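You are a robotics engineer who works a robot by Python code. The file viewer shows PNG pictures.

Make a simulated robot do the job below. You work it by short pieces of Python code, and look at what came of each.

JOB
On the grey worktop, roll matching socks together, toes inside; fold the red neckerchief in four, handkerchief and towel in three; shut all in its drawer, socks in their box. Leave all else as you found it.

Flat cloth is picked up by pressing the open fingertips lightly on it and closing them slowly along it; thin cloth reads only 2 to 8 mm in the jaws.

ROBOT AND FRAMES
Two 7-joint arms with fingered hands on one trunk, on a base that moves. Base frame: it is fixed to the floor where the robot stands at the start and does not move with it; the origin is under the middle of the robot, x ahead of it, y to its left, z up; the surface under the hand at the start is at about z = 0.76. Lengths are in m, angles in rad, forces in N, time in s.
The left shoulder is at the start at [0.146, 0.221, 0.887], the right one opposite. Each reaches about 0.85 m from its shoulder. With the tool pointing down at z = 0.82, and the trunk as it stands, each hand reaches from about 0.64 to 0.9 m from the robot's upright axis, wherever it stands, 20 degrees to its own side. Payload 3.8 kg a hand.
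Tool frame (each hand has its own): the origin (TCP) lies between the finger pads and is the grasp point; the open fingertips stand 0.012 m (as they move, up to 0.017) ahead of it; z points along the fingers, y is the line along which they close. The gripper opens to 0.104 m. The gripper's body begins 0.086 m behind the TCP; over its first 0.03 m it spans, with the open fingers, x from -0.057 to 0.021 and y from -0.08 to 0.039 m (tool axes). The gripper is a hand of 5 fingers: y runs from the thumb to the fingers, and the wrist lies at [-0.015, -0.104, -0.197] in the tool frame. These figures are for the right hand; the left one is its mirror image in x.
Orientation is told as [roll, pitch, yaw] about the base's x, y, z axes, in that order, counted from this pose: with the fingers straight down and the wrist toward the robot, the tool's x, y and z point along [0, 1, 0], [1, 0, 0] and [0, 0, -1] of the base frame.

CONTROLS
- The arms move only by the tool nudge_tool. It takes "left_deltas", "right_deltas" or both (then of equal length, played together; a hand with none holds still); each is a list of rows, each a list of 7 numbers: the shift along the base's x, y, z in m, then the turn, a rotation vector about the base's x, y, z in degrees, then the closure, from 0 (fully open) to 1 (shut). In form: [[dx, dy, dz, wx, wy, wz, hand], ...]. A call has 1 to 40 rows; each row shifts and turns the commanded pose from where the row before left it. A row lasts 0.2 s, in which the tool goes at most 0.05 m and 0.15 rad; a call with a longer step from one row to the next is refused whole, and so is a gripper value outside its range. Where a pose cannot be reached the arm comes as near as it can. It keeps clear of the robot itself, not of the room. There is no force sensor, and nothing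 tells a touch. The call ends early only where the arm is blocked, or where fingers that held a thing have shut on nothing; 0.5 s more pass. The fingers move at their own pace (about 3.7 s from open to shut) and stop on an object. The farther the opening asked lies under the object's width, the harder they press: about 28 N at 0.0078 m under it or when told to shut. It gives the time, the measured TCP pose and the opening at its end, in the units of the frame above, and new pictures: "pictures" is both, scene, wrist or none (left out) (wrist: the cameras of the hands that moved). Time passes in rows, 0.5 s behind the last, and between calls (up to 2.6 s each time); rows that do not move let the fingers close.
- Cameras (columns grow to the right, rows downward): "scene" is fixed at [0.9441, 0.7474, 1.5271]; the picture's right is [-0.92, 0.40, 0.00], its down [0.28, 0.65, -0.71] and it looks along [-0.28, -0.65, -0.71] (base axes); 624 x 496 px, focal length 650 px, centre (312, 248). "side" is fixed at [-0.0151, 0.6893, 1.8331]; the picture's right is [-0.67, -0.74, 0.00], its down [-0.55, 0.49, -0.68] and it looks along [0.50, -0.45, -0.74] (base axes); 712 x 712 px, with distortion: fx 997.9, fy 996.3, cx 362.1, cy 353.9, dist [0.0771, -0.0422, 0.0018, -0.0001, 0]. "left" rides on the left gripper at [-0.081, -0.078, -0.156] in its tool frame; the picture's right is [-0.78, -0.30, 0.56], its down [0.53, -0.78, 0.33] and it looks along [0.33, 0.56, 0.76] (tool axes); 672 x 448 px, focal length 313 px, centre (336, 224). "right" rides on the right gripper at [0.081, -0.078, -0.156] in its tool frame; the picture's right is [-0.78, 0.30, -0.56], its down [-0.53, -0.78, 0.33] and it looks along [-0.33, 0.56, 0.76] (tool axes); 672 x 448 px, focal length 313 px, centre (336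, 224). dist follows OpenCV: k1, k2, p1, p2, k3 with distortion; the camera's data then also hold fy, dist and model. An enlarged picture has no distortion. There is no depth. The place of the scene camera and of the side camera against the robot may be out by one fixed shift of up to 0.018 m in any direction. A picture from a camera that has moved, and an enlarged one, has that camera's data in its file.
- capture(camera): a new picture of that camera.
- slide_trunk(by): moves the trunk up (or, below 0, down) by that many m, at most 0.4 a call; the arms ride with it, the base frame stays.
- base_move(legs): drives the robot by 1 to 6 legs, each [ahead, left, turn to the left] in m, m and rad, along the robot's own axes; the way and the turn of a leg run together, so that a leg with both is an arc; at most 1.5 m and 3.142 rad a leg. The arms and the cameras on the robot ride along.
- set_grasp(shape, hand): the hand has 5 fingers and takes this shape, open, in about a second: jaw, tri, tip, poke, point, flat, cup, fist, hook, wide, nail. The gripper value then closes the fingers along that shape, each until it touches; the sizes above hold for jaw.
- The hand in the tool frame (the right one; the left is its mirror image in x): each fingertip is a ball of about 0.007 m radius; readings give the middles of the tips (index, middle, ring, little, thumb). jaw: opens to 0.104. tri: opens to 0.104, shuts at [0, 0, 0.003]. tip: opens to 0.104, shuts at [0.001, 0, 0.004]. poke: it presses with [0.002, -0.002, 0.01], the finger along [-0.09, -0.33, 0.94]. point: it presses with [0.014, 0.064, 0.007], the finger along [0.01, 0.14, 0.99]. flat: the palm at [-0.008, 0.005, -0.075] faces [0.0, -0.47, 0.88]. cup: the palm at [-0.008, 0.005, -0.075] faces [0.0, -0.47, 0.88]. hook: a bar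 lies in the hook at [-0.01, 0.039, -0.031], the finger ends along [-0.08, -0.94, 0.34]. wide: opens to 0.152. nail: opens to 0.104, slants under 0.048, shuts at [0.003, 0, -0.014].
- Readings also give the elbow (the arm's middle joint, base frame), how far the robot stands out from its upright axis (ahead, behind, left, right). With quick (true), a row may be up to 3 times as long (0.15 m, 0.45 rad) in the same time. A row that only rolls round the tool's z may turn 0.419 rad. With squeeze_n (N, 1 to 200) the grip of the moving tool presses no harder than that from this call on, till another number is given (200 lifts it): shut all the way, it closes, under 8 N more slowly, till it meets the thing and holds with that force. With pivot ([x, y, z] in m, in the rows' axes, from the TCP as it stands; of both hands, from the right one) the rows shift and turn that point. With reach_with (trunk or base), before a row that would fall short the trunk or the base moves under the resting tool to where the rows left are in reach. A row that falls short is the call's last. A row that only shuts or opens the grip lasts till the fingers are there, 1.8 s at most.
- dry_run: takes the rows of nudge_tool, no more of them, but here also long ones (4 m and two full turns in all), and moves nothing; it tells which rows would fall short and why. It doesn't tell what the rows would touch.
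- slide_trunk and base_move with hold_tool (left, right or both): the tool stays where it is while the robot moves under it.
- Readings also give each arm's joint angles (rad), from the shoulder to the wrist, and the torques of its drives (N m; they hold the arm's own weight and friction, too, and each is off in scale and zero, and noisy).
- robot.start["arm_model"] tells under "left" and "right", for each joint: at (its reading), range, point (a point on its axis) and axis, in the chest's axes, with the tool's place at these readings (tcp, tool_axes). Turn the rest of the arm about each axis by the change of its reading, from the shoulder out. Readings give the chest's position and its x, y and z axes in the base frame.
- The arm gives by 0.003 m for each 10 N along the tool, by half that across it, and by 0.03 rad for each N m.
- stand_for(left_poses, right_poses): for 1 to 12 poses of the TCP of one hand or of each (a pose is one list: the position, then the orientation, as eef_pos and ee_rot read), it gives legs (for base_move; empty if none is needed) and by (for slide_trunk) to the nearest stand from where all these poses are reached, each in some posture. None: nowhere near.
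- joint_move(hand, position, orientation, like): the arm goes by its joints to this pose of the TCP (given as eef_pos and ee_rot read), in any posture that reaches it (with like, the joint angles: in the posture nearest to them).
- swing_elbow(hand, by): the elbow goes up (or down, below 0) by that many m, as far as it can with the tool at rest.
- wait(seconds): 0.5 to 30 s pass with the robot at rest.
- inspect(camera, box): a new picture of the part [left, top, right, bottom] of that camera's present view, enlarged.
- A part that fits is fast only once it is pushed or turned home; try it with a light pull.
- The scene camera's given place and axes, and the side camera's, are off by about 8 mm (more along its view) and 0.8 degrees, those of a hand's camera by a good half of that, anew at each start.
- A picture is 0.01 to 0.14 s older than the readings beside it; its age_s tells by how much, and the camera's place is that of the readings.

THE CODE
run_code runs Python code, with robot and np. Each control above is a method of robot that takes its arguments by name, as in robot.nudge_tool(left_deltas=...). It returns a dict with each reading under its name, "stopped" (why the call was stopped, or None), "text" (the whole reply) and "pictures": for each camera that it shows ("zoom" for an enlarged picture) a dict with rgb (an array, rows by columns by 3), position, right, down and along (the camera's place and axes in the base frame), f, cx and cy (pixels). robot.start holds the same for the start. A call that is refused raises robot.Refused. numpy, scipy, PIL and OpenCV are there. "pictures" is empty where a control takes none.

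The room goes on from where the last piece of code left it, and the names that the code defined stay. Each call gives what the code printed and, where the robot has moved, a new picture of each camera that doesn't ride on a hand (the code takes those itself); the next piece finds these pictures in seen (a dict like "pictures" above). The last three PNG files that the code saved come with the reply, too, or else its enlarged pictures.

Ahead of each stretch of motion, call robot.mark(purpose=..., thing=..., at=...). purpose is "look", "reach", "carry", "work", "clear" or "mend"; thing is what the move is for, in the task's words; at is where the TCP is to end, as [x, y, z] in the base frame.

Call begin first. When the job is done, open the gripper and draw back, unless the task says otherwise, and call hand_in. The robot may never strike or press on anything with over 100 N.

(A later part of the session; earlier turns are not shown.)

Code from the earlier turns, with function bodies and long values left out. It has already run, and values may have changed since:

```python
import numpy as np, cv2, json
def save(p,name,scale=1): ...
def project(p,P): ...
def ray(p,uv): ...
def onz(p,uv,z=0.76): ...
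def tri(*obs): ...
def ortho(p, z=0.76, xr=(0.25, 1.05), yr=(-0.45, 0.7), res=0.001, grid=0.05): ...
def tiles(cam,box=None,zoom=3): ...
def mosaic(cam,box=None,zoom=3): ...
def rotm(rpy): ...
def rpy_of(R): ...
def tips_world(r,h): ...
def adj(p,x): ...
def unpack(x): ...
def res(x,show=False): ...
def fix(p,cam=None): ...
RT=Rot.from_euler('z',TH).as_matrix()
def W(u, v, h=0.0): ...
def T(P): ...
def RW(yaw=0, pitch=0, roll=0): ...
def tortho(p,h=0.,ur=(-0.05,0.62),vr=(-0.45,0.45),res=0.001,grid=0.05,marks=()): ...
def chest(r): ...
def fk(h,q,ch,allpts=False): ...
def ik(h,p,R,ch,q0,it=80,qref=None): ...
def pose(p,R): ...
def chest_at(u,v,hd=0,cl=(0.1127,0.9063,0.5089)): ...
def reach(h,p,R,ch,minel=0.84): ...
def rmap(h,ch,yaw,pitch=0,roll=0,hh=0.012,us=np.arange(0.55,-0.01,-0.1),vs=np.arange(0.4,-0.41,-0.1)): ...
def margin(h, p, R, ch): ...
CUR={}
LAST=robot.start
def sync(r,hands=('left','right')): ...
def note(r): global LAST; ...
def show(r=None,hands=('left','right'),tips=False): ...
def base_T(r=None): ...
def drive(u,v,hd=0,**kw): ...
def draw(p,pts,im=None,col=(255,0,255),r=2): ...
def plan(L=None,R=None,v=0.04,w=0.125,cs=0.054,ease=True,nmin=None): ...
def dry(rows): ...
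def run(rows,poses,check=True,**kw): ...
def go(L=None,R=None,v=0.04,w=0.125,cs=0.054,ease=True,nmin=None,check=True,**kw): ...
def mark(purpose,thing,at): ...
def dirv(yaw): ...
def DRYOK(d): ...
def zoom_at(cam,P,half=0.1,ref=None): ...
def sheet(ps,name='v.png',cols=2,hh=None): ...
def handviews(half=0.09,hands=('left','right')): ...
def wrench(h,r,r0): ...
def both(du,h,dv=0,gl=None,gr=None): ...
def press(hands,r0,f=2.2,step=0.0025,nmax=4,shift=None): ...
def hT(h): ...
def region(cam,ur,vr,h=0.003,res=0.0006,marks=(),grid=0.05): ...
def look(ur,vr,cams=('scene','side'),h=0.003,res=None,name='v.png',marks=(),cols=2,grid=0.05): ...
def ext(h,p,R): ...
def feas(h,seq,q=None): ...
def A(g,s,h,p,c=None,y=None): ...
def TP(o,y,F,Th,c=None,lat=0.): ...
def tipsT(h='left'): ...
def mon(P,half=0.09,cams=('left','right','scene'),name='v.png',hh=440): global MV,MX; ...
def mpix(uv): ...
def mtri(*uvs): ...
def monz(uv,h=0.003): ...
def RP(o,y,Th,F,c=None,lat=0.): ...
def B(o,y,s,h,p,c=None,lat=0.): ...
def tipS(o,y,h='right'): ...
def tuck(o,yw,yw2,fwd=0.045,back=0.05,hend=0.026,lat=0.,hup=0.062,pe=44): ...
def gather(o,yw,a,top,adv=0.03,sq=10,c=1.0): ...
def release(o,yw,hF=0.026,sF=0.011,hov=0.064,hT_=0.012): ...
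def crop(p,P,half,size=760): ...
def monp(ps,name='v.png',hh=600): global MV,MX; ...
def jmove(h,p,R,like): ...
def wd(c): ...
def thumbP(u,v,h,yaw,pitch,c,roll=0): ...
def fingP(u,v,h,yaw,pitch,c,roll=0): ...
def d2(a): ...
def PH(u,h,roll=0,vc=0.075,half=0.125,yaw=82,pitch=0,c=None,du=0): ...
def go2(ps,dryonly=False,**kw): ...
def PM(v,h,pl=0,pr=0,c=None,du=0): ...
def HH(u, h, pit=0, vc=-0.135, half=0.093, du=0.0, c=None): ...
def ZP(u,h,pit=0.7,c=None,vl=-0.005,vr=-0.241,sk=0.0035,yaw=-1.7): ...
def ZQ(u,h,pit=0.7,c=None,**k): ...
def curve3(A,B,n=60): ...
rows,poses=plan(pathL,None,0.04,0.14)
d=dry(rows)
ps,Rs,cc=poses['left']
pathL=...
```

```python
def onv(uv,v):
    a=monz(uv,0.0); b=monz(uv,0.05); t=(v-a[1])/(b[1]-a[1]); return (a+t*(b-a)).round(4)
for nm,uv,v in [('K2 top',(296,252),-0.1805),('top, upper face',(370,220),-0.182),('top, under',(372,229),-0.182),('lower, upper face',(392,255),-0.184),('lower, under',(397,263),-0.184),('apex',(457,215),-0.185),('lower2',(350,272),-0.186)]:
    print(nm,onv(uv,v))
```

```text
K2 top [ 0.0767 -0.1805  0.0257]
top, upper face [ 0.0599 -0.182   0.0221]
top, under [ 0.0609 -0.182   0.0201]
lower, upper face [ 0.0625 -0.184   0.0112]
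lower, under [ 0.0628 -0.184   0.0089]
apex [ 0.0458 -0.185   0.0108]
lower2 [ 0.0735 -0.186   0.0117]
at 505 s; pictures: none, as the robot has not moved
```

```python
go(L=[thumbP(0.068,-0.172,0.0145,-92,41,0.68),thumbP(0.068,-0.187,0.0145,-92,42,0.77)],v=0.008,cs=0.04,w=0.05)
show(hands=('left',)); print(tipsT('left').round(4))
mon(W(0.068,-0.19,0.025),0.06,cams=('left','right'),name='v.png',hh=480)
```

```text
t 506.5 stopped None
l T [ 0.0674 -0.1994  0.0301] err [-0.1  0.4  0. ] rot 0.3 w 0.0217 c 0.77 q [ 1.3   0.99 -1.52  2.29  1.99 -0.14 -0.96] tq [11.39, 1.35, 6.61, 2.16, -0.06, 0.61, 0.08] elbow [0.04 0.33 0.16]
[[ 0.0611 -0.2096  0.0378]
 [ 0.0775 -0.2145  0.0395]
 [ 0.0948 -0.2123  0.0392]
 [ 0.11   -0.2045  0.0491]
 [ 0.0665 -0.1927  0.0257]]
at 507 s; pictures: scene, side, v.png
```

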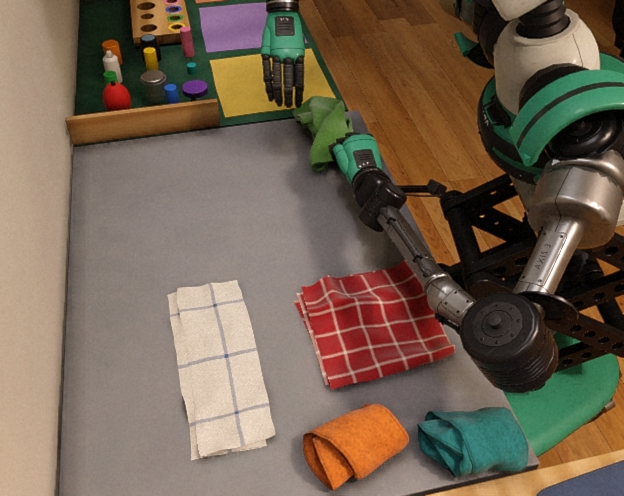

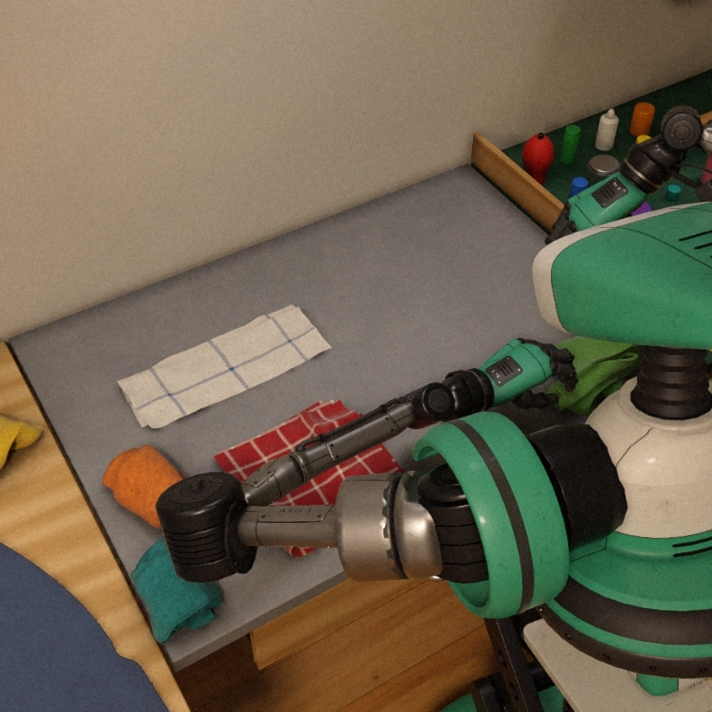

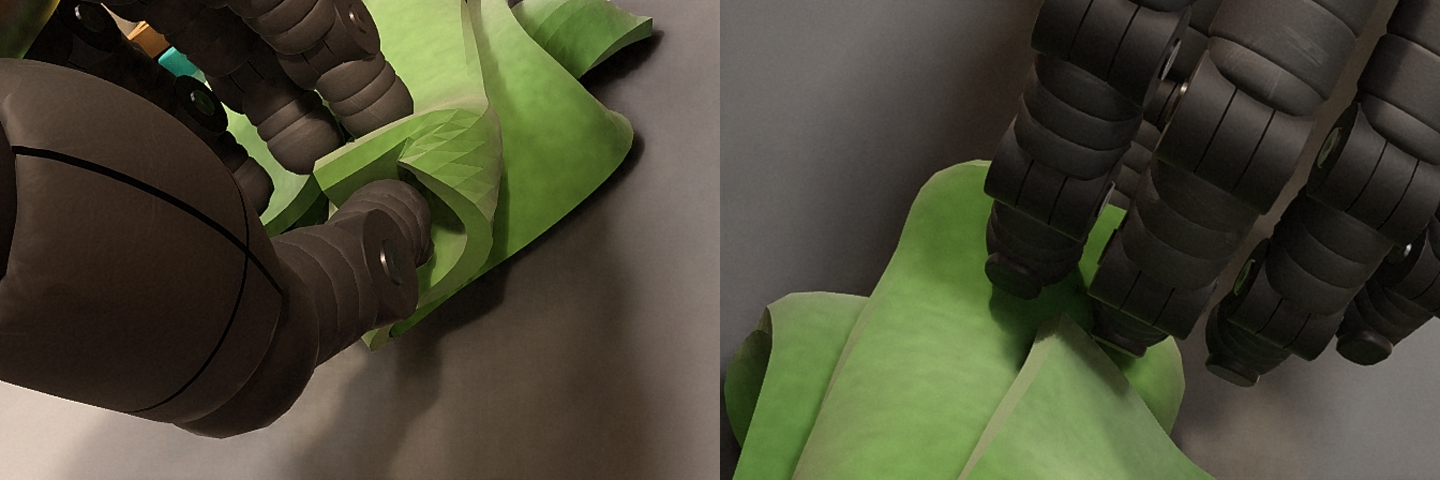

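```python
p=CUR['left'][0]
go(L=[(p+RT@np.array([0,-0.002,-0.001]),None,1.0)],cs=0.06,squeeze_n=14)
show(hands=('left',)); print(tipsT('left').round(4))
a=zoom_at('left',W(0.068,-0.2,0.03),0.06)
mark('work','towel: lift it by its corner',W(0.2,-0.12,0.4))
go(L=[(W(0.066,-0.185,0.045),None,None),(W(0.066,-0.16,0.07),RW(-92,36,0),None)],v=0.015)
show(hands=('left',))
sheet([a,zoom_at('left',W(0.068,-0.19,0.05),0.09),zoom_at('right',W(0.068,-0.21,0.05),0.12)],'v.png',cols=3,hh=420)
```

```text
t 508.8 stopped None
l T [ 0.0671 -0.2014  0.0291] err [-0.3  0.5  0. ] rot 0.3 w 0.0133 c 1.00 q [ 1.31  0.98 -1.53  2.28  1.98 -0.13 -0.95] tq [11.37, 1.36, 6.54, 1.9, 0.02, 0.53, 0.12] elbow [0.04 0.33 0.16]
[[ 0.0604 -0.2123  0.0347]
 [ 0.0777 -0.213   0.0358]
 [ 0.0945 -0.2107  0.0347]
 [ 0.11   -0.2032  0.0455]
 [ 0.0667 -0.1987  0.0263]]
t 510.2 stopped None
l T [ 0.0659 -0.1592  0.0699] err [ 0.1  0.8 -0.1] rot 0.3 w 0.0087 c 1.00 q [ 1.58  1.15 -1.63  2.43  1.86 -0.21 -0.64] tq [9.84, 0.09, 7.01, 0.84, 0.09, 0.73, -0.02] elbow [0.03 0.36 0.22]
at 510 s; pictures: scene, side, v.png
```

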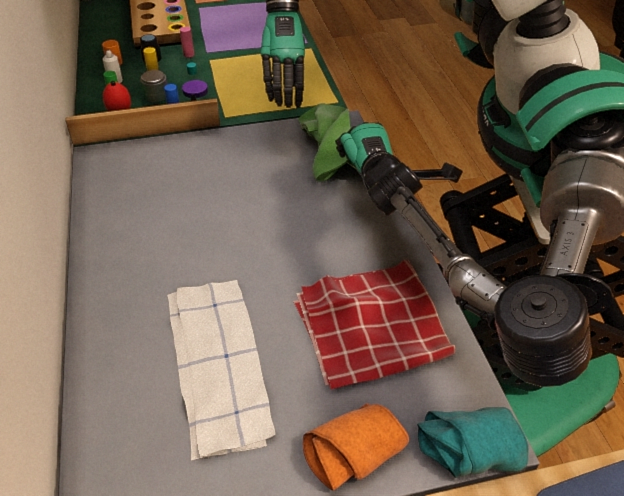

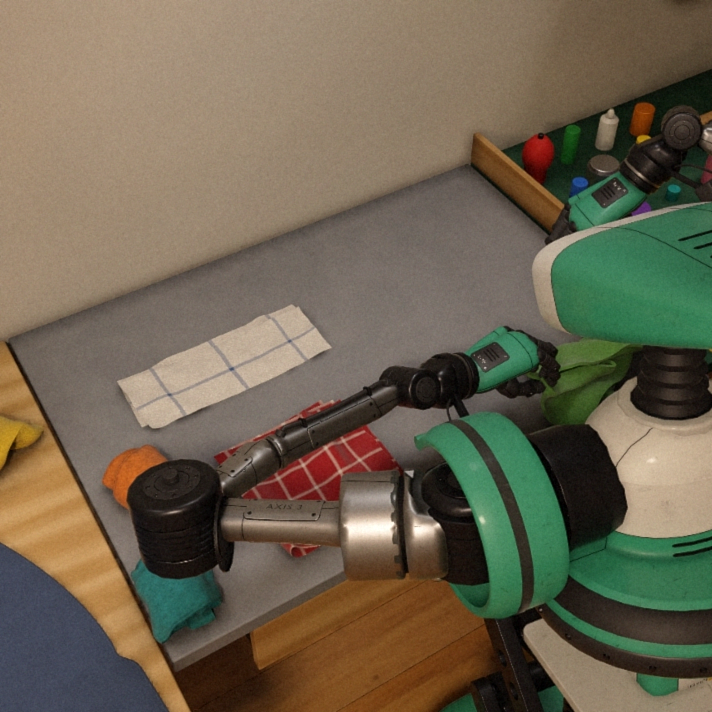

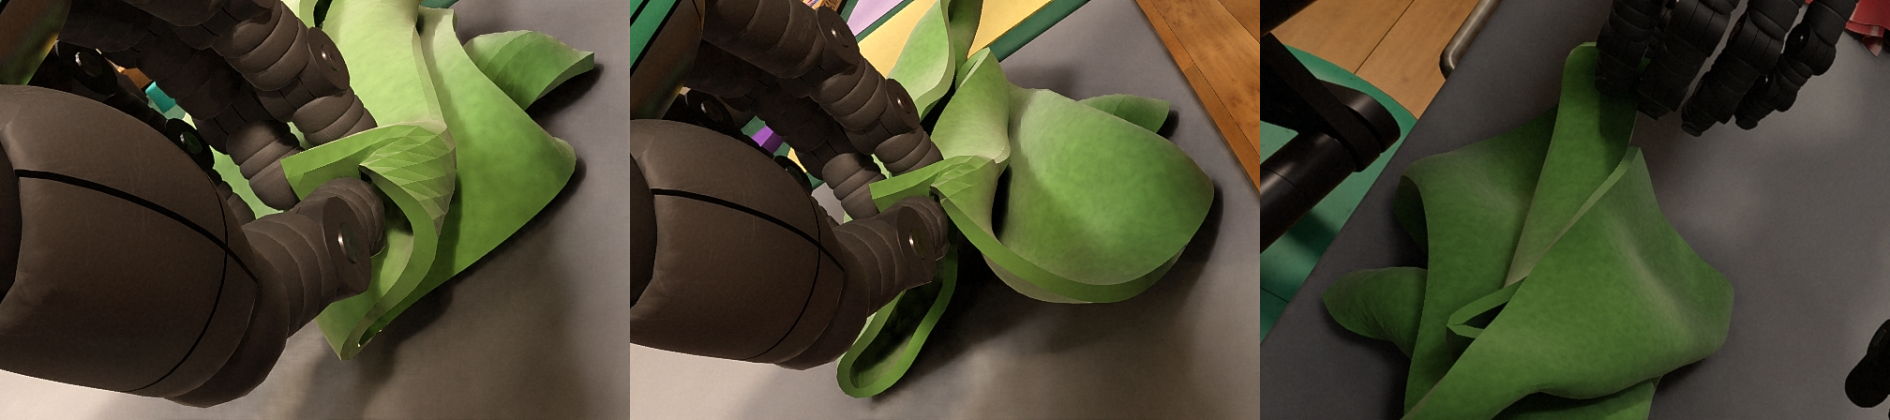

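```python
go(L=[(W(0.11,-0.14,0.13),RW(-85,26,0),None),(W(0.20,-0.12,0.24),RW(-65,10,0),None),(W(0.27,-0.11,0.36),RW(-45,12,10),None)],
   R=[(W(0.18,-0.36,0.17),None,None),(W(0.20,-0.39,0.20),RW(65,0,0),None),(W(0.21,-0.39,0.20),RW(55,0,0),None)],v=0.03,squeeze_n=22)
show()
mon(W(0.22,-0.15,0.17),0.27,cams=('scene','side','right'),name='v.png',hh=500)
```

```text
t 513.5 stopped None
l T [ 0.2695 -0.1093  0.3599] err [-0.4  0.8 -0.1] rot 0.2 w 0.0065 c 1.00 q [ 2.54  0.72 -1.54  1.78  1.61 -1.24  0.52] tq [14.3, -1.28, 7.56, -3.8, -0.6, 0.72, 0.11] elbow [0.06 0.27 0.41]
r T [ 0.2096 -0.3895  0.198 ] err [-0.3  0.5 -2. ] rot 0.4 w 0.0566 c 0.45 q [ 1.9   1.14 -1.21  1.71  1.97 -1.39 -0.52] tq [12.9, 0.25, 7.39, -0.37, 0.35, 0.64, -0.13] elbow [-0.13 -0.58  0.27]
at 514 s; pictures: scene, side, v.png
```

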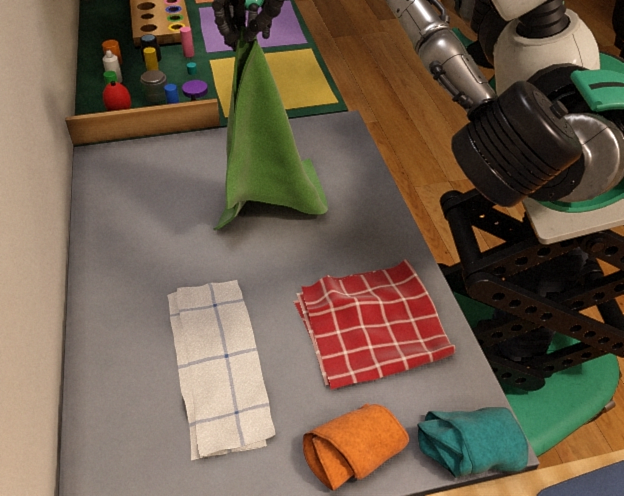

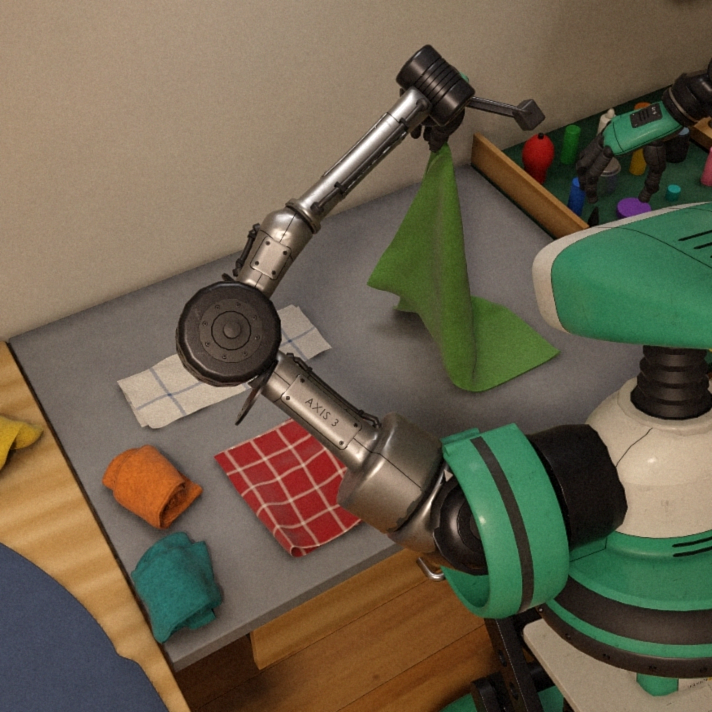

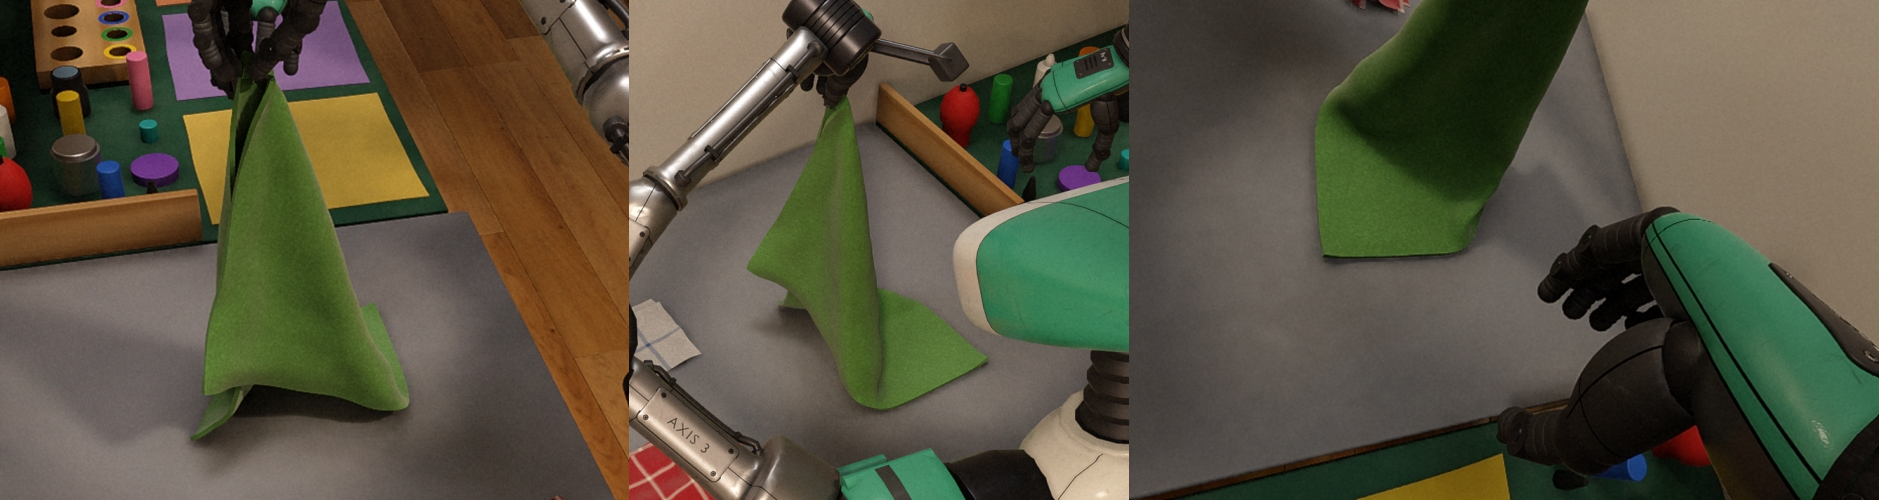

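```python
H=T(np.array(LAST['left_eef_pos']))
for nm,pts in [('a',[(206,393),(748,267)]),('b',[(193,437),(779,305)]),('opp',[(375,305),(987,360),(1324,255)]),('bend near',[(408,400),(880,407),(1318,120)]),('bend far',[(1468,248),(925,300)])]:
    X,e=mtri(*pts); print(nm,X.round(4),np.round(e,4),round(np.linalg.norm(X-H),3))
sheet([zoom_at('left',W(0.27,-0.11,0.25),0.17),zoom_at('left',W(0.27,-0.11,0.35),0.06),zoom_at('scene',W(0.27,-0.11,0.30),0.09)],'t.png',cols=3,hh=460)
```

```text
a [ 0.3337 -0.0528  0.1033] [0.0006 0.0006] 0.27
b [ 0.347  -0.107   0.0054] [0.0021 0.0021] 0.363
opp [ 0.142  -0.2618  0.0069] [0.0007 0.0013 0.0018] 0.405
bend near [ 0.1459 -0.1166  0.0023] [0.0024 0.0039 0.0028] 0.378
bend far [ 0.2633 -0.2566  0.0151] [0.0092 0.0092] 0.375
at 515 s; pictures: t.png
```

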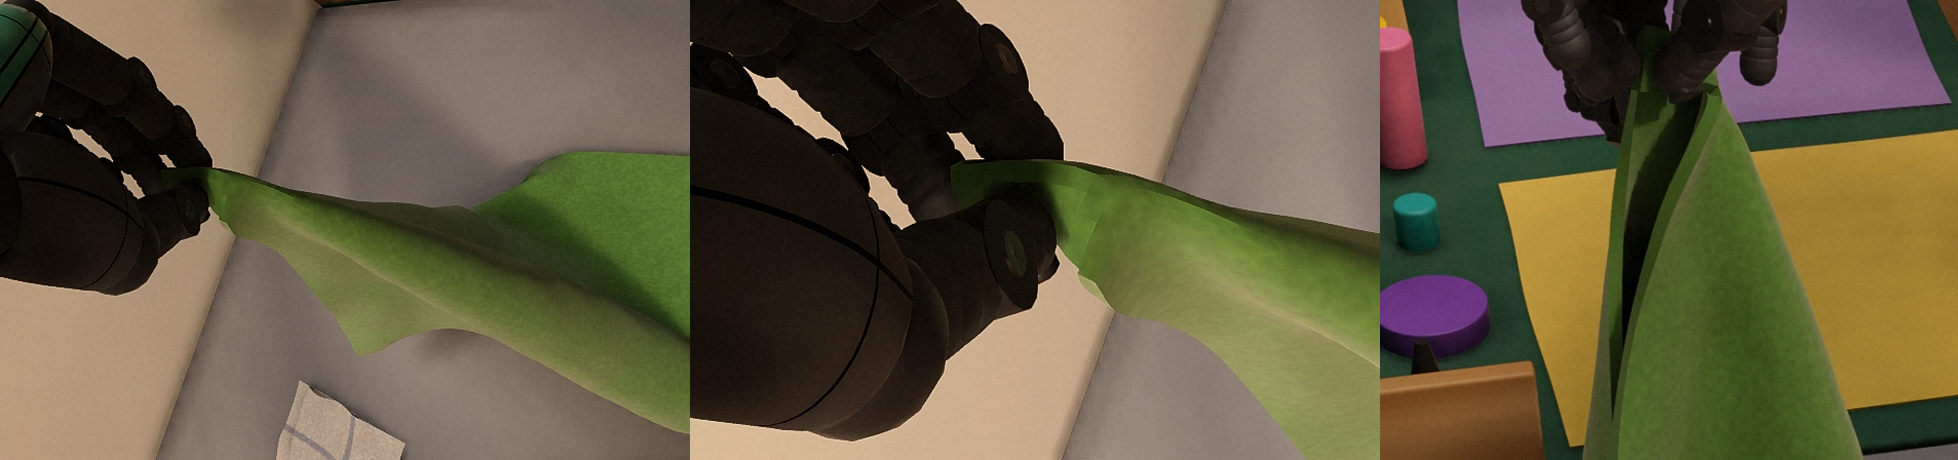

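```python
pathL=[(W(0.24,-0.10,0.45),RW(-65,14,16),None),(W(0.20,-0.07,0.495),RW(-120,16,24),None)]
rows,poses=plan(pathL,None,0.03,0.11); d=dry(rows); print(len(rows['left']),DRYOK(d),d['text'][:300])
ps,Rs,cc=poses['left']
feas('left',[(i,ps[i],Rs[i]) for i in range(0,len(ps),3)]+[('end',ps[-1],Rs[-1])])
if DRYOK(d):
    run(rows,poses,check=False); show()
    mon(W(0.22,-0.11,0.25),0.29,cams=('scene','side','right'),name='v.png',hh=500)
```

```text
13 True every row is in reach
left fingertips at the last pose, as now bent (base frame): [[0.626, -0.025, 1.252], [0.64, -0.034, 1.259], [0.654, -0.039, 1.266], [0.662, -0.042, 1.284], [0.639, -0.017, 1.252]]
0 e 0.0000 margin 0.43 [ 2.54  0.72 -1.54  1.77  1.61 -1.24  0.51] elb [0.06 0.27 0.41] wr [ 0.15 -0.02  0.53]
3 e 0.0000 margin 0.38 [ 2.59  0.71 -1.42  1.63  1.8  -1.28  0.16] elb [0.05 0.27 0.42] wr [0.14 0.01 0.6 ]
6 e 0.0000 margin 0.43 [ 2.53  0.74 -1.29  1.55  2.   -1.3  -0.21] elb [0.06 0.27 0.41] wr [0.15 0.05 0.63]
9 e 0.0000 margin 0.51 [ 2.46  0.73 -1.18  1.43  2.2  -1.38 -0.56] elb [0.07 0.27 0.4 ] wr [0.18 0.08 0.64]
12 e 0.0000 margin 0.48 [ 2.39  0.67 -1.09  1.29  2.37 -1.53 -0.87] elb [0.08 0.26 0.39] wr [0.21 0.09 0.65]
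end e 0.0000 margin 0.45 [ 2.38  0.66 -1.08  1.26  2.39 -1.56 -0.92] elb [0.08 0.25 0.39] wr [0.22 0.09 0.65]
t 517.7 stopped None
l T [ 0.1998 -0.0695  0.4951] err [-0.1  0.6  0.1] rot 0.2 w 0.0057 c 1.00 q [ 2.36  0.65 -1.05  1.26  2.37 -1.57 -0.91] tq [14.37, -2.29, 5.32, -1.56, 0.21, 0.97, 0.16] elbow [0.08 0.25 0.39]
r T [ 0.21   -0.3898  0.1984] err [ 0.1  0.2 -1.6] rot 0.4 w 0.0566 c 0.45 q [ 1.9   1.14 -1.21  1.7   1.97 -1.39 -0.52] tq [13.4, 0.01, 7.43, -0.33, 0.35, 0.62, -0.08] elbow [-0.13 -0.58  0.27]
at 518 s; pictures: scene, side, v.png
```

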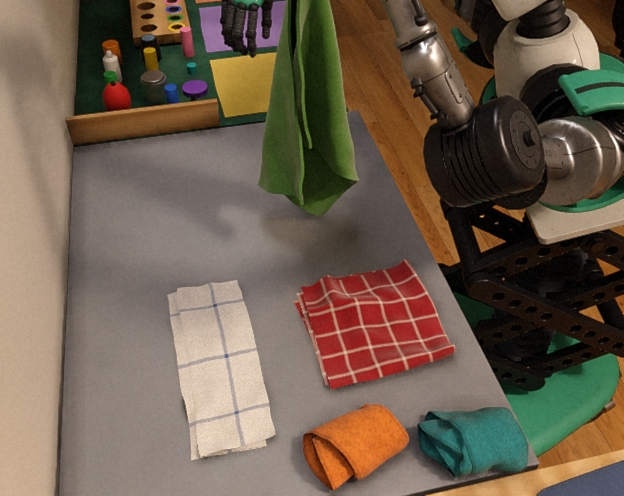

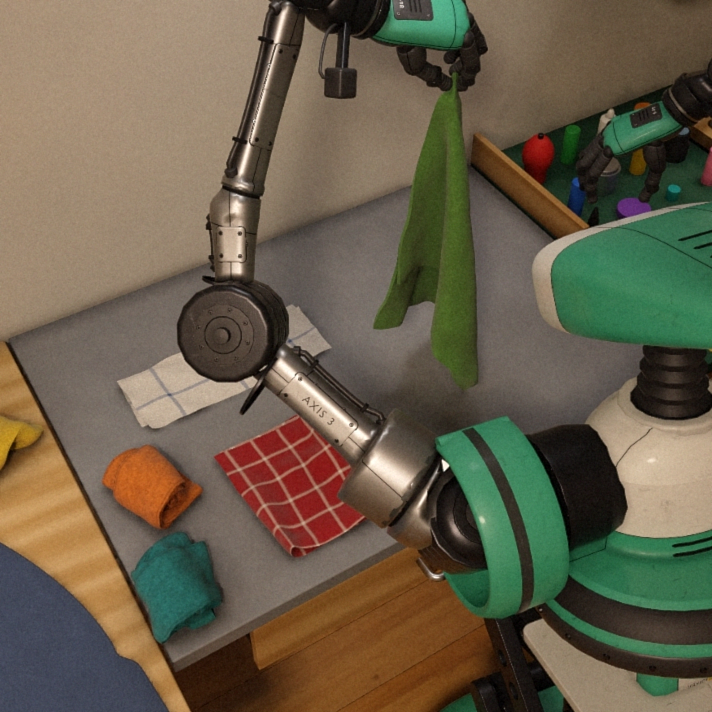

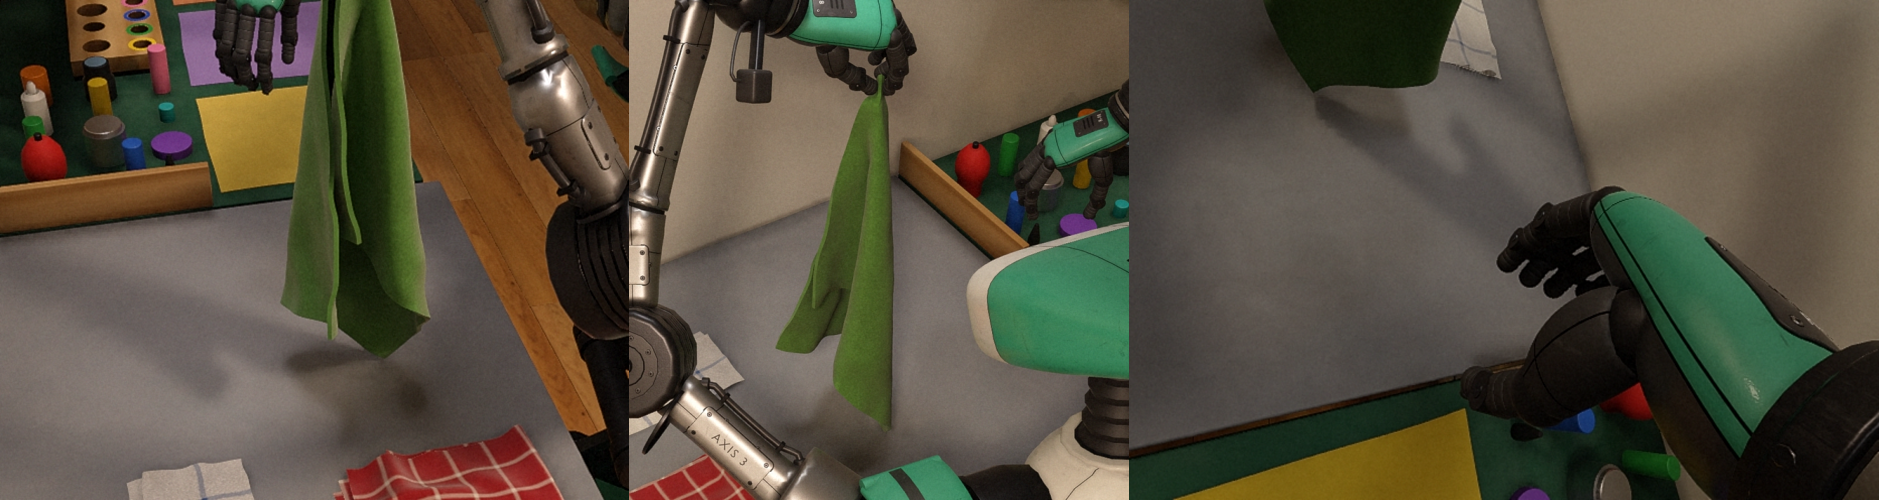

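```python
print(mtri((358,243),(813,305)),mtri((333,338),(777,347)),mtri((385,358),(889,430),(1316,92)))
pathL=[(W(0.27,-0.065,0.50),RW(-60,18,14),None),(W(0.37,-0.06,0.50),RW(12,28,0),None)]
pathR=[(W(0.20,-0.36,0.22),RW(35,10,-10),0.5),(W(0.215,-0.26,0.22),RW(5,15,-30),0.55)]
rows,poses=plan(pathL,None,0.03,0.12); d=dry(rows); print(len(rows['left']),DRYOK(d),d['text'][:300])
ps,Rs,cc=poses['left']
feas('left',[(i,ps[i],Rs[i]) for i in range(0,len(ps),4)]+[('end',ps[-1],Rs[-1])])
def Rax(z,y):
    z=RT@np.array(z,float); z/=np.linalg.norm(z); y=RT@np.array(y,float); y-=z*(y@z); y/=np.linalg.norm(y); return np.stack([np.cross(y,z),y,z],1)
print(np.round(RT.T@RW(0,0,60),2)); print(np.round(RT.T@RW(0,0,-60),2))
```

```text
(array([ 0.2036, -0.007 ,  0.225 ]), [0.0, 0.0]) (array([0.2341, 0.022 , 0.1463]), [0.0005, 0.0005]) (array([ 0.1565, -0.0957,  0.0028]), [0.0032, 0.003, 0.0052])
20 True every row is in reach
left fingertips at the last pose, as now bent (base frame): [[0.819, -0.046, 1.261], [0.815, -0.027, 1.261], [0.811, -0.011, 1.261], [0.806, 0.004, 1.273], [0.804, -0.042, 1.257]]
0 e 0.0000 margin 0.44 [ 2.36  0.65 -1.05  1.26  2.37 -1.57 -0.91] elb [0.08 0.25 0.39] wr [0.22 0.09 0.65]
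4 e 0.0000 margin 0.52 [ 2.45  0.73 -1.16  1.38  2.19 -1.4  -0.57] elb [0.07 0.27 0.4 ] wr [0.19 0.1  0.65]
8 e 0.0000 margin 0.38 [ 2.58  0.73 -1.32  1.43  1.93 -1.32 -0.13] elb [0.05 0.27 0.42] wr [0.16 0.07 0.65]
12 e 0.0001 margin 0.27 [ 2.7   0.69 -1.49  1.48  1.64 -1.29  0.35] elb [0.04 0.27 0.44] wr [0.15 0.03 0.64]
16 e 0.0001 margin 0.20 [ 2.77  0.55 -1.64  1.43  1.39 -1.39  0.81] elb [0.03 0.23 0.46] wr [ 0.16 -0.03  0.63]
20 e 0.0001 margin 0.20 [ 2.77  0.34 -1.76  1.21  1.26 -1.54  1.11] elb [0.04 0.17 0.48] wr [ 0.19 -0.08  0.63]
end e 0.0001 margin 0.20 [ 2.77  0.34 -1.76  1.21  1.26 -1.54  1.11] elb [0.04 0.17 0.48] wr [ 0.19 -0.08  0.63]
[[-0.    1.    0.  ]
 [ 0.5  -0.    0.87]
 [ 0.87  0.   -0.5 ]]
[[-0.    1.   -0.  ]
 [ 0.5  -0.   -0.87]
 [-0.87  0.   -0.5 ]]
at 521 s; pictures: scene, side
```

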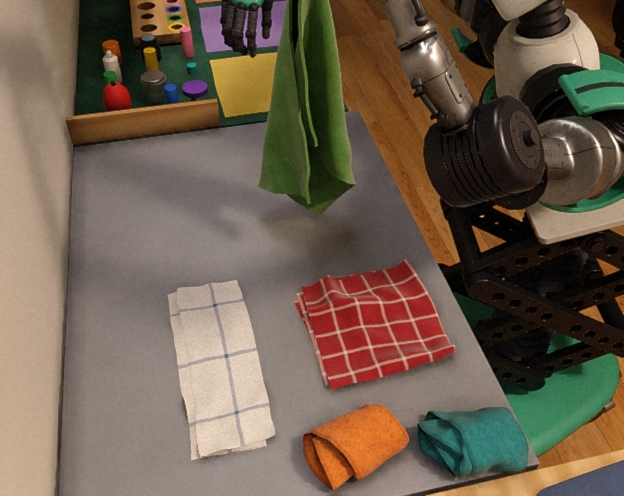

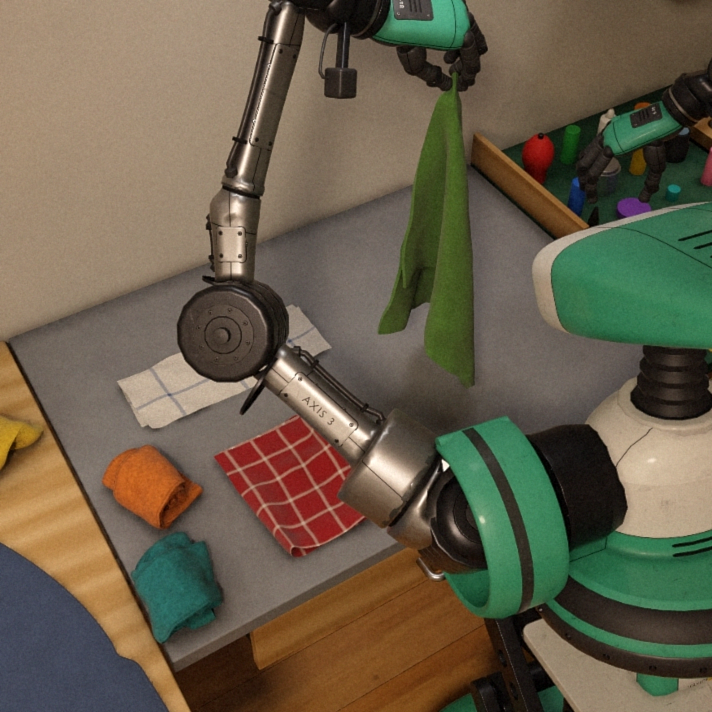

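```python
pathL=[(W(0.27,-0.06,0.51),RW(-60,18,14),None),(W(0.37,-0.05,0.51),RW(14,28,0),None)]
pathR=[(W(0.23,-0.35,0.21),RW(20,0,25),0.5),(W(0.245,-0.25,0.22),RW(-25,0,65),0.55)]
rows,poses=plan(pathL,pathR,0.03,0.12); d=dry(rows); print(len(rows['left']),DRYOK(d),d['text'][:300])
ps,Rs,cc=poses['right']
feas('right',[(i,ps[i],Rs[i]) for i in range(0,len(ps),4)]+[('end',ps[-1],Rs[-1]),('grasp',W(0.32,-0.11,0.235),RW(-35,0,80))])
```

```text
20 True every row is in reach
left fingertips at the last pose, as now bent (base frame): [[0.821, -0.036, 1.271], [0.816, -0.017, 1.271], [0.812, -0.001, 1.271], [0.806, 0.014, 1.284], [0.806, -0.033, 1.267]]
right fingertips at the last pose, as now bent (base frame): [[0.681, -0.22, 0.982], [0.677, -0.22
0 e 0.0000 margin 0.62 [ 1.9   1.14 -1.21  1.71  1.96 -1.39 -0.52] elb [-0.13 -0.58  0.27] wr [ 0.16 -0.48  0.4 ]
4 e 0.0001 margin 0.68 [ 1.9   1.14 -1.22  1.69  1.97 -1.33 -0.24] elb [-0.13 -0.58  0.27] wr [ 0.17 -0.49  0.39]
8 e 0.0003 margin 0.77 [ 1.9   1.14 -1.24  1.71  1.96 -1.24  0.11] elb [-0.13 -0.58  0.27] wr [ 0.17 -0.48  0.38]
12 e 0.0000 margin 0.65 [ 1.85  1.24 -1.25  1.87  1.93 -0.98  0.48] elb [-0.15 -0.59  0.27] wr [ 0.14 -0.47  0.36]
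16 e 0.0000 margin 0.42 [ 1.81  1.33 -1.32  2.1   1.66 -0.65  1.07] elb [-0.18 -0.59  0.26] wr [ 0.1  -0.43  0.32]
20 e 0.0000 margin 0.22 [ 1.76  1.31 -1.35  2.29  0.95 -0.58  2.02] elb [-0.17 -0.59  0.25] wr [ 0.07 -0.37  0.29]
end e 0.0000 margin 0.22 [ 1.76  1.31 -1.35  2.29  0.95 -0.58  2.02] elb [-0.17 -0.59  0.25] wr [ 0.07 -0.37  0.29]
grasp e 0.0003 margin 0.31 [ 1.58  0.68 -1.29  2.1   0.16 -0.95  2.7 ] elb [-0.02 -0.5   0.2 ] wr [ 0.12 -0.21  0.25]
at 522 s; pictures: scene, side
```

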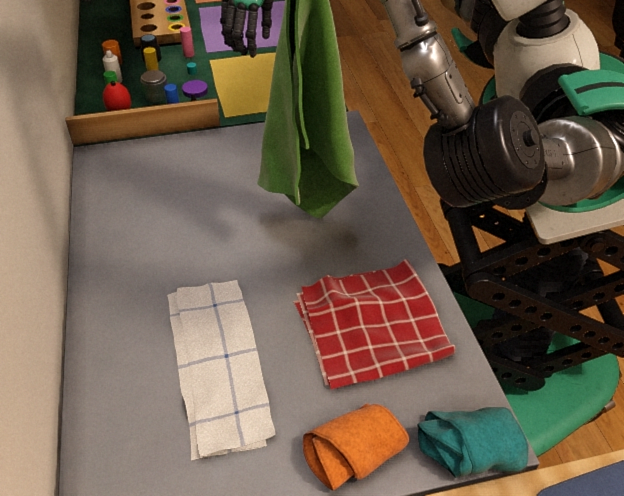

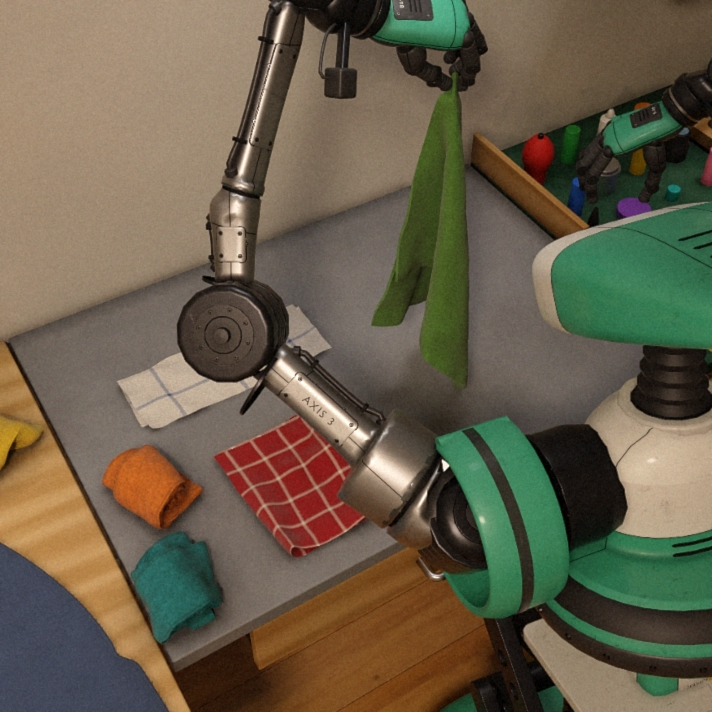

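```python
pathL=[(W(0.26,-0.06,0.51),RW(-55,18,14),None),(W(0.33,-0.05,0.505),RW(10,26,0),None),(W(0.35,-0.05,0.478),RW(38,26,-12),None)]
pathR=[(W(0.22,-0.36,0.20),RW(30,0,18),0.5),(W(0.25,-0.30,0.20),RW(5,0,45),0.55),(W(0.275,-0.24,0.205),RW(-10,0,65),0.55)]
rows,poses=plan(pathL,pathR,0.03,0.125); d=dry(rows); print(len(rows['left']),DRYOK(d),d['text'][:200])
for h in('left','right'):
    ps,Rs,cc=poses[h]; feas(h,[(i,ps[i],Rs[i]) for i in range(0,len(ps),6)]+[('end',ps[-1],Rs[-1])])
if DRYOK(d):
    mark('reach','towel corner',W(0.33,-0.11,0.21))
    run(rows,poses,check=False); show()
    mon(W(0.33,-0.09,0.22),0.25,cams=('scene','side','right'),name='v.png',hh=500)
```

```text
22 True every row is in reach
left fingertips at the last pose, as now bent (base frame): [[0.802, -0.027, 1.24], [0.792, -0.011, 1.236], [0.783, 0.002, 1.234], [0.773, 0.016, 1.243], [0.787, -0.03, 1.236]]
r
0 e 0.0000 margin 0.44 [ 2.36  0.65 -1.05  1.26  2.37 -1.57 -0.91] elb [0.08 0.25 0.39] wr [0.22 0.09 0.65]
6 e 0.0003 margin 0.42 [ 2.55  0.75 -1.25  1.43  2.04 -1.35 -0.3 ] elb [0.05 0.28 0.41] wr [0.16 0.09 0.66]
12 e 0.0001 margin 0.22 [ 2.75  0.67 -1.5   1.49  1.62 -1.36  0.45] elb [0.03 0.26 0.45] wr [0.13 0.02 0.65]
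18 e 0.0001 margin 0.14 [ 2.83  0.42 -1.72  1.34  1.32 -1.6   1.12] elb [0.03 0.2  0.48] wr [ 0.15 -0.07  0.64]
end e 0.0001 margin 0.18 [ 2.79  0.29 -1.82  1.26  1.24 -1.76  1.53] elb [0.04 0.16 0.48] wr [ 0.18 -0.12  0.6 ]
0 e 0.0000 margin 0.62 [ 1.9   1.14 -1.21  1.71  1.96 -1.39 -0.52] elb [-0.13 -0.58  0.27] wr [ 0.16 -0.48  0.4 ]
6 e 0.0001 margin 0.68 [ 1.9   1.14 -1.23  1.71  1.97 -1.33 -0.2 ] elb [-0.13 -0.58  0.27] wr [ 0.17 -0.48  0.39]
12 e 0.0000 margin 0.77 [ 1.86  1.16 -1.25  1.74  2.   -1.18  0.16] elb [-0.13 -0.58  0.27] wr [ 0.16 -0.48  0.37]
18 e 0.0001 margin 0.67 [ 1.8   1.18 -1.28  1.84  1.98 -0.88  0.57] elb [-0.14 -0.58  0.26] wr [ 0.16 -0.46  0.33]
end e 0.0002 margin 0.50 [ 1.76  1.18 -1.4   2.01  1.67 -0.42  1.18] elb [-0.14 -0.58  0.25] wr [ 0.14 -0.4   0.27]
t 526.7 stopped None
l T [ 0.3494 -0.05    0.4786] err [-0.6  0.1  0.6] rot 0.4 w 0.0015 c 1.00 q [ 2.64  0.32 -1.6   1.27  1.04 -1.88  1.48] tq [15.78, 1.02, 4.91, -3.15, -0.96, 0.3, 0.11] elbow [0.06 0.16 0.46]
r T [ 0.2753 -0.2404  0.2032] err [ 0.2 -0.4 -1.8] rot 0.1 w 0.0471 c 0.55 q [ 1.76  1.18 -1.41  2.01  1.67 -0.42  1.18] tq [12.48, 1.52, 8.45, -0.19, -0.03, 1.08, -0.18] elbow [-0.14 -0.58  0.25]
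at 527 s; pictures: scene, side, v.png
```

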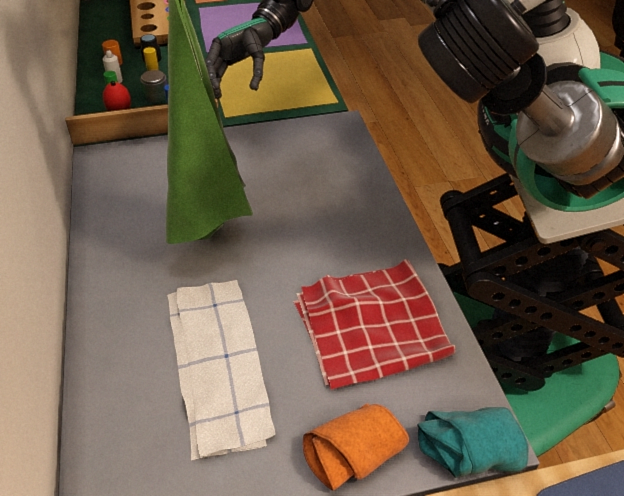

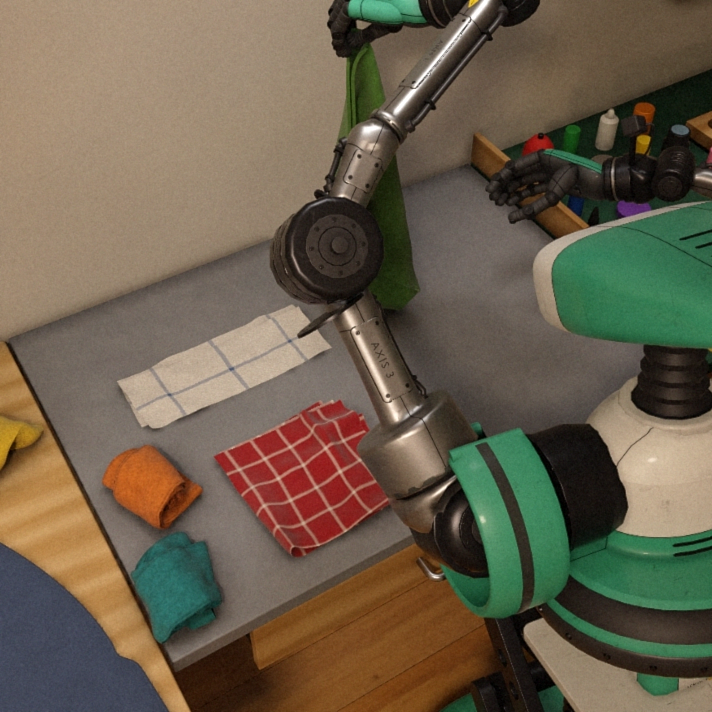

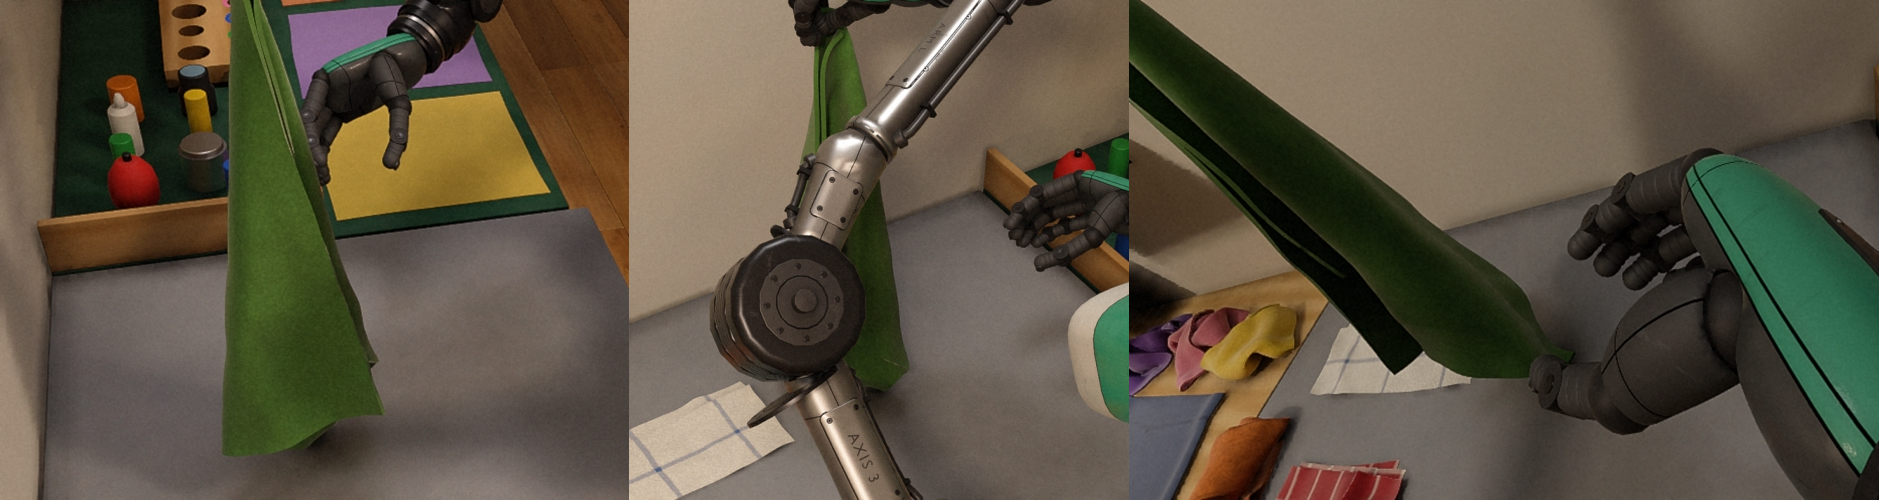

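```python
print(LAST['left_fingertips'],LAST['left_grip_width'])
sheet([zoom_at('left',W(0.35,-0.05,0.47),0.06),zoom_at('side',W(0.35,-0.05,0.46),0.07),zoom_at('left',W(0.33,-0.05,0.25),0.2)],'t.png',cols=3,hh=460)
mon(W(0.31,-0.05,0.2),0.13,cams=('scene','right'),name='v.png',hh=560)
```

```text
[[-0.0055, 0.0125, 0.0047], [0.0104, 0.004, 0.0002], [0.0275, 0.0039, -0.0002], [0.0418, 0.0058, -0.0122], [0.0019, 0.0011, -0.0001]] 0.0015
at 529 s; pictures: t.png, v.png
```

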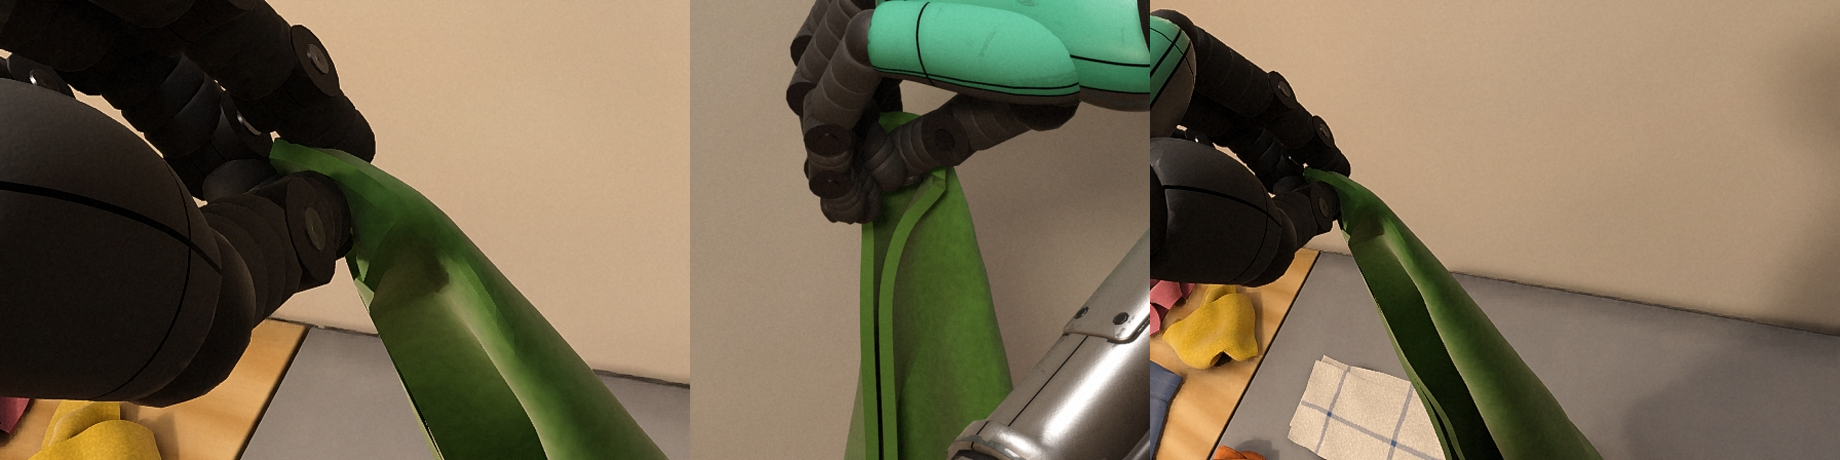

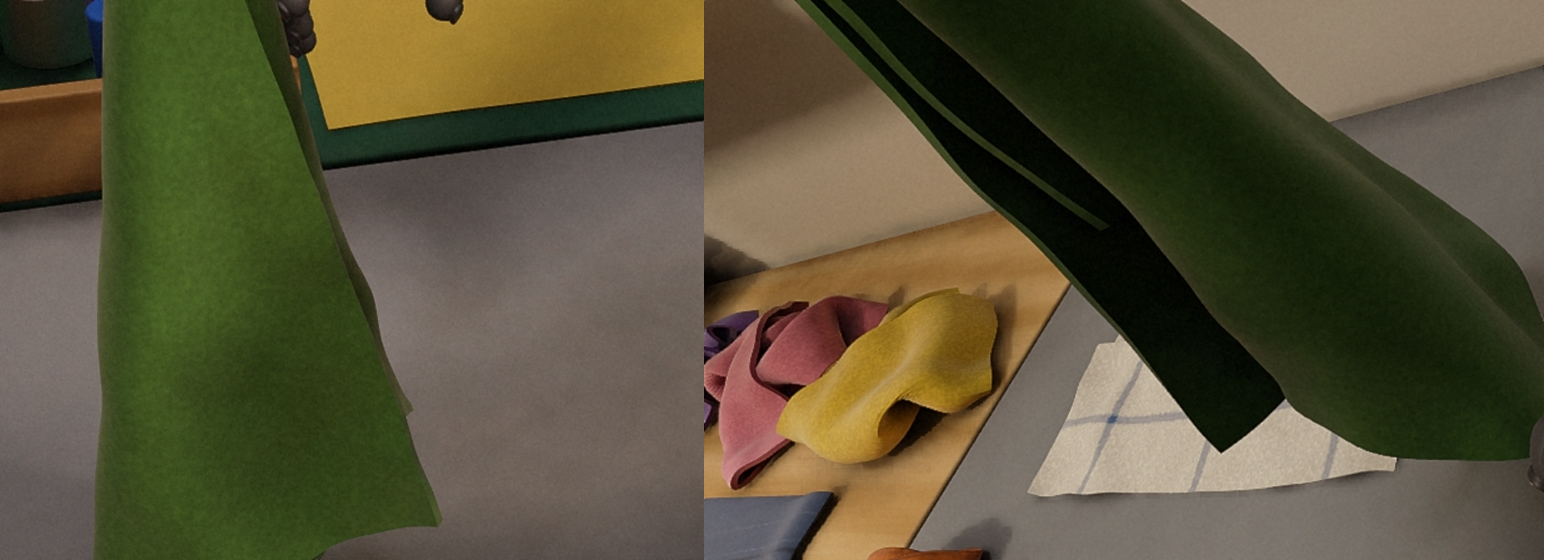

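```python
mark('work','towel: open it by dragging its foot',W(0.275,-0.185,0.36))
pathL=[(W(0.355,-0.09,0.47),RW(32,24,-10),None),(W(0.32,-0.135,0.415),RW(28,20,-8),None),(W(0.275,-0.185,0.362),RW(25,16,-6),None)]
pathR=[(W(0.26,-0.29,0.20),None,None),(W(0.24,-0.33,0.18),RW(-3,0,60),None),(W(0.225,-0.36,0.16),RW(3,0,55),0.55)]
go(L=pathL,R=pathR,v=0.022)
show()
mon(W(0.27,-0.18,0.17),0.22,cams=('scene','side','right'),name='v.png',hh=500)
```

```text
t 531.6 stopped None
l T [ 0.274  -0.1843  0.3622] err [-0.9  0.9  0.2] rot 0.2 w 0.0011 c 1.00 q [ 2.55  0.12 -1.58  1.39  1.27 -1.89  1.7 ] tq [14.87, 2.98, 6.27, -4.27, -0.73, -0.21, 0.07] elbow [0.07 0.1  0.44]
r T [ 0.2247 -0.3599  0.1588] err [-0.3  0.2 -1.2] rot 0.3 w 0.0471 c 0.55 q [ 1.55  1.37 -1.21  1.82  2.33 -0.8   0.23] tq [11.44, 3.6, 8.01, 0.33, 0.45, 0.61, -0.1] elbow [-0.19 -0.59  0.24]
at 532 s; pictures: scene, side, v.png
```

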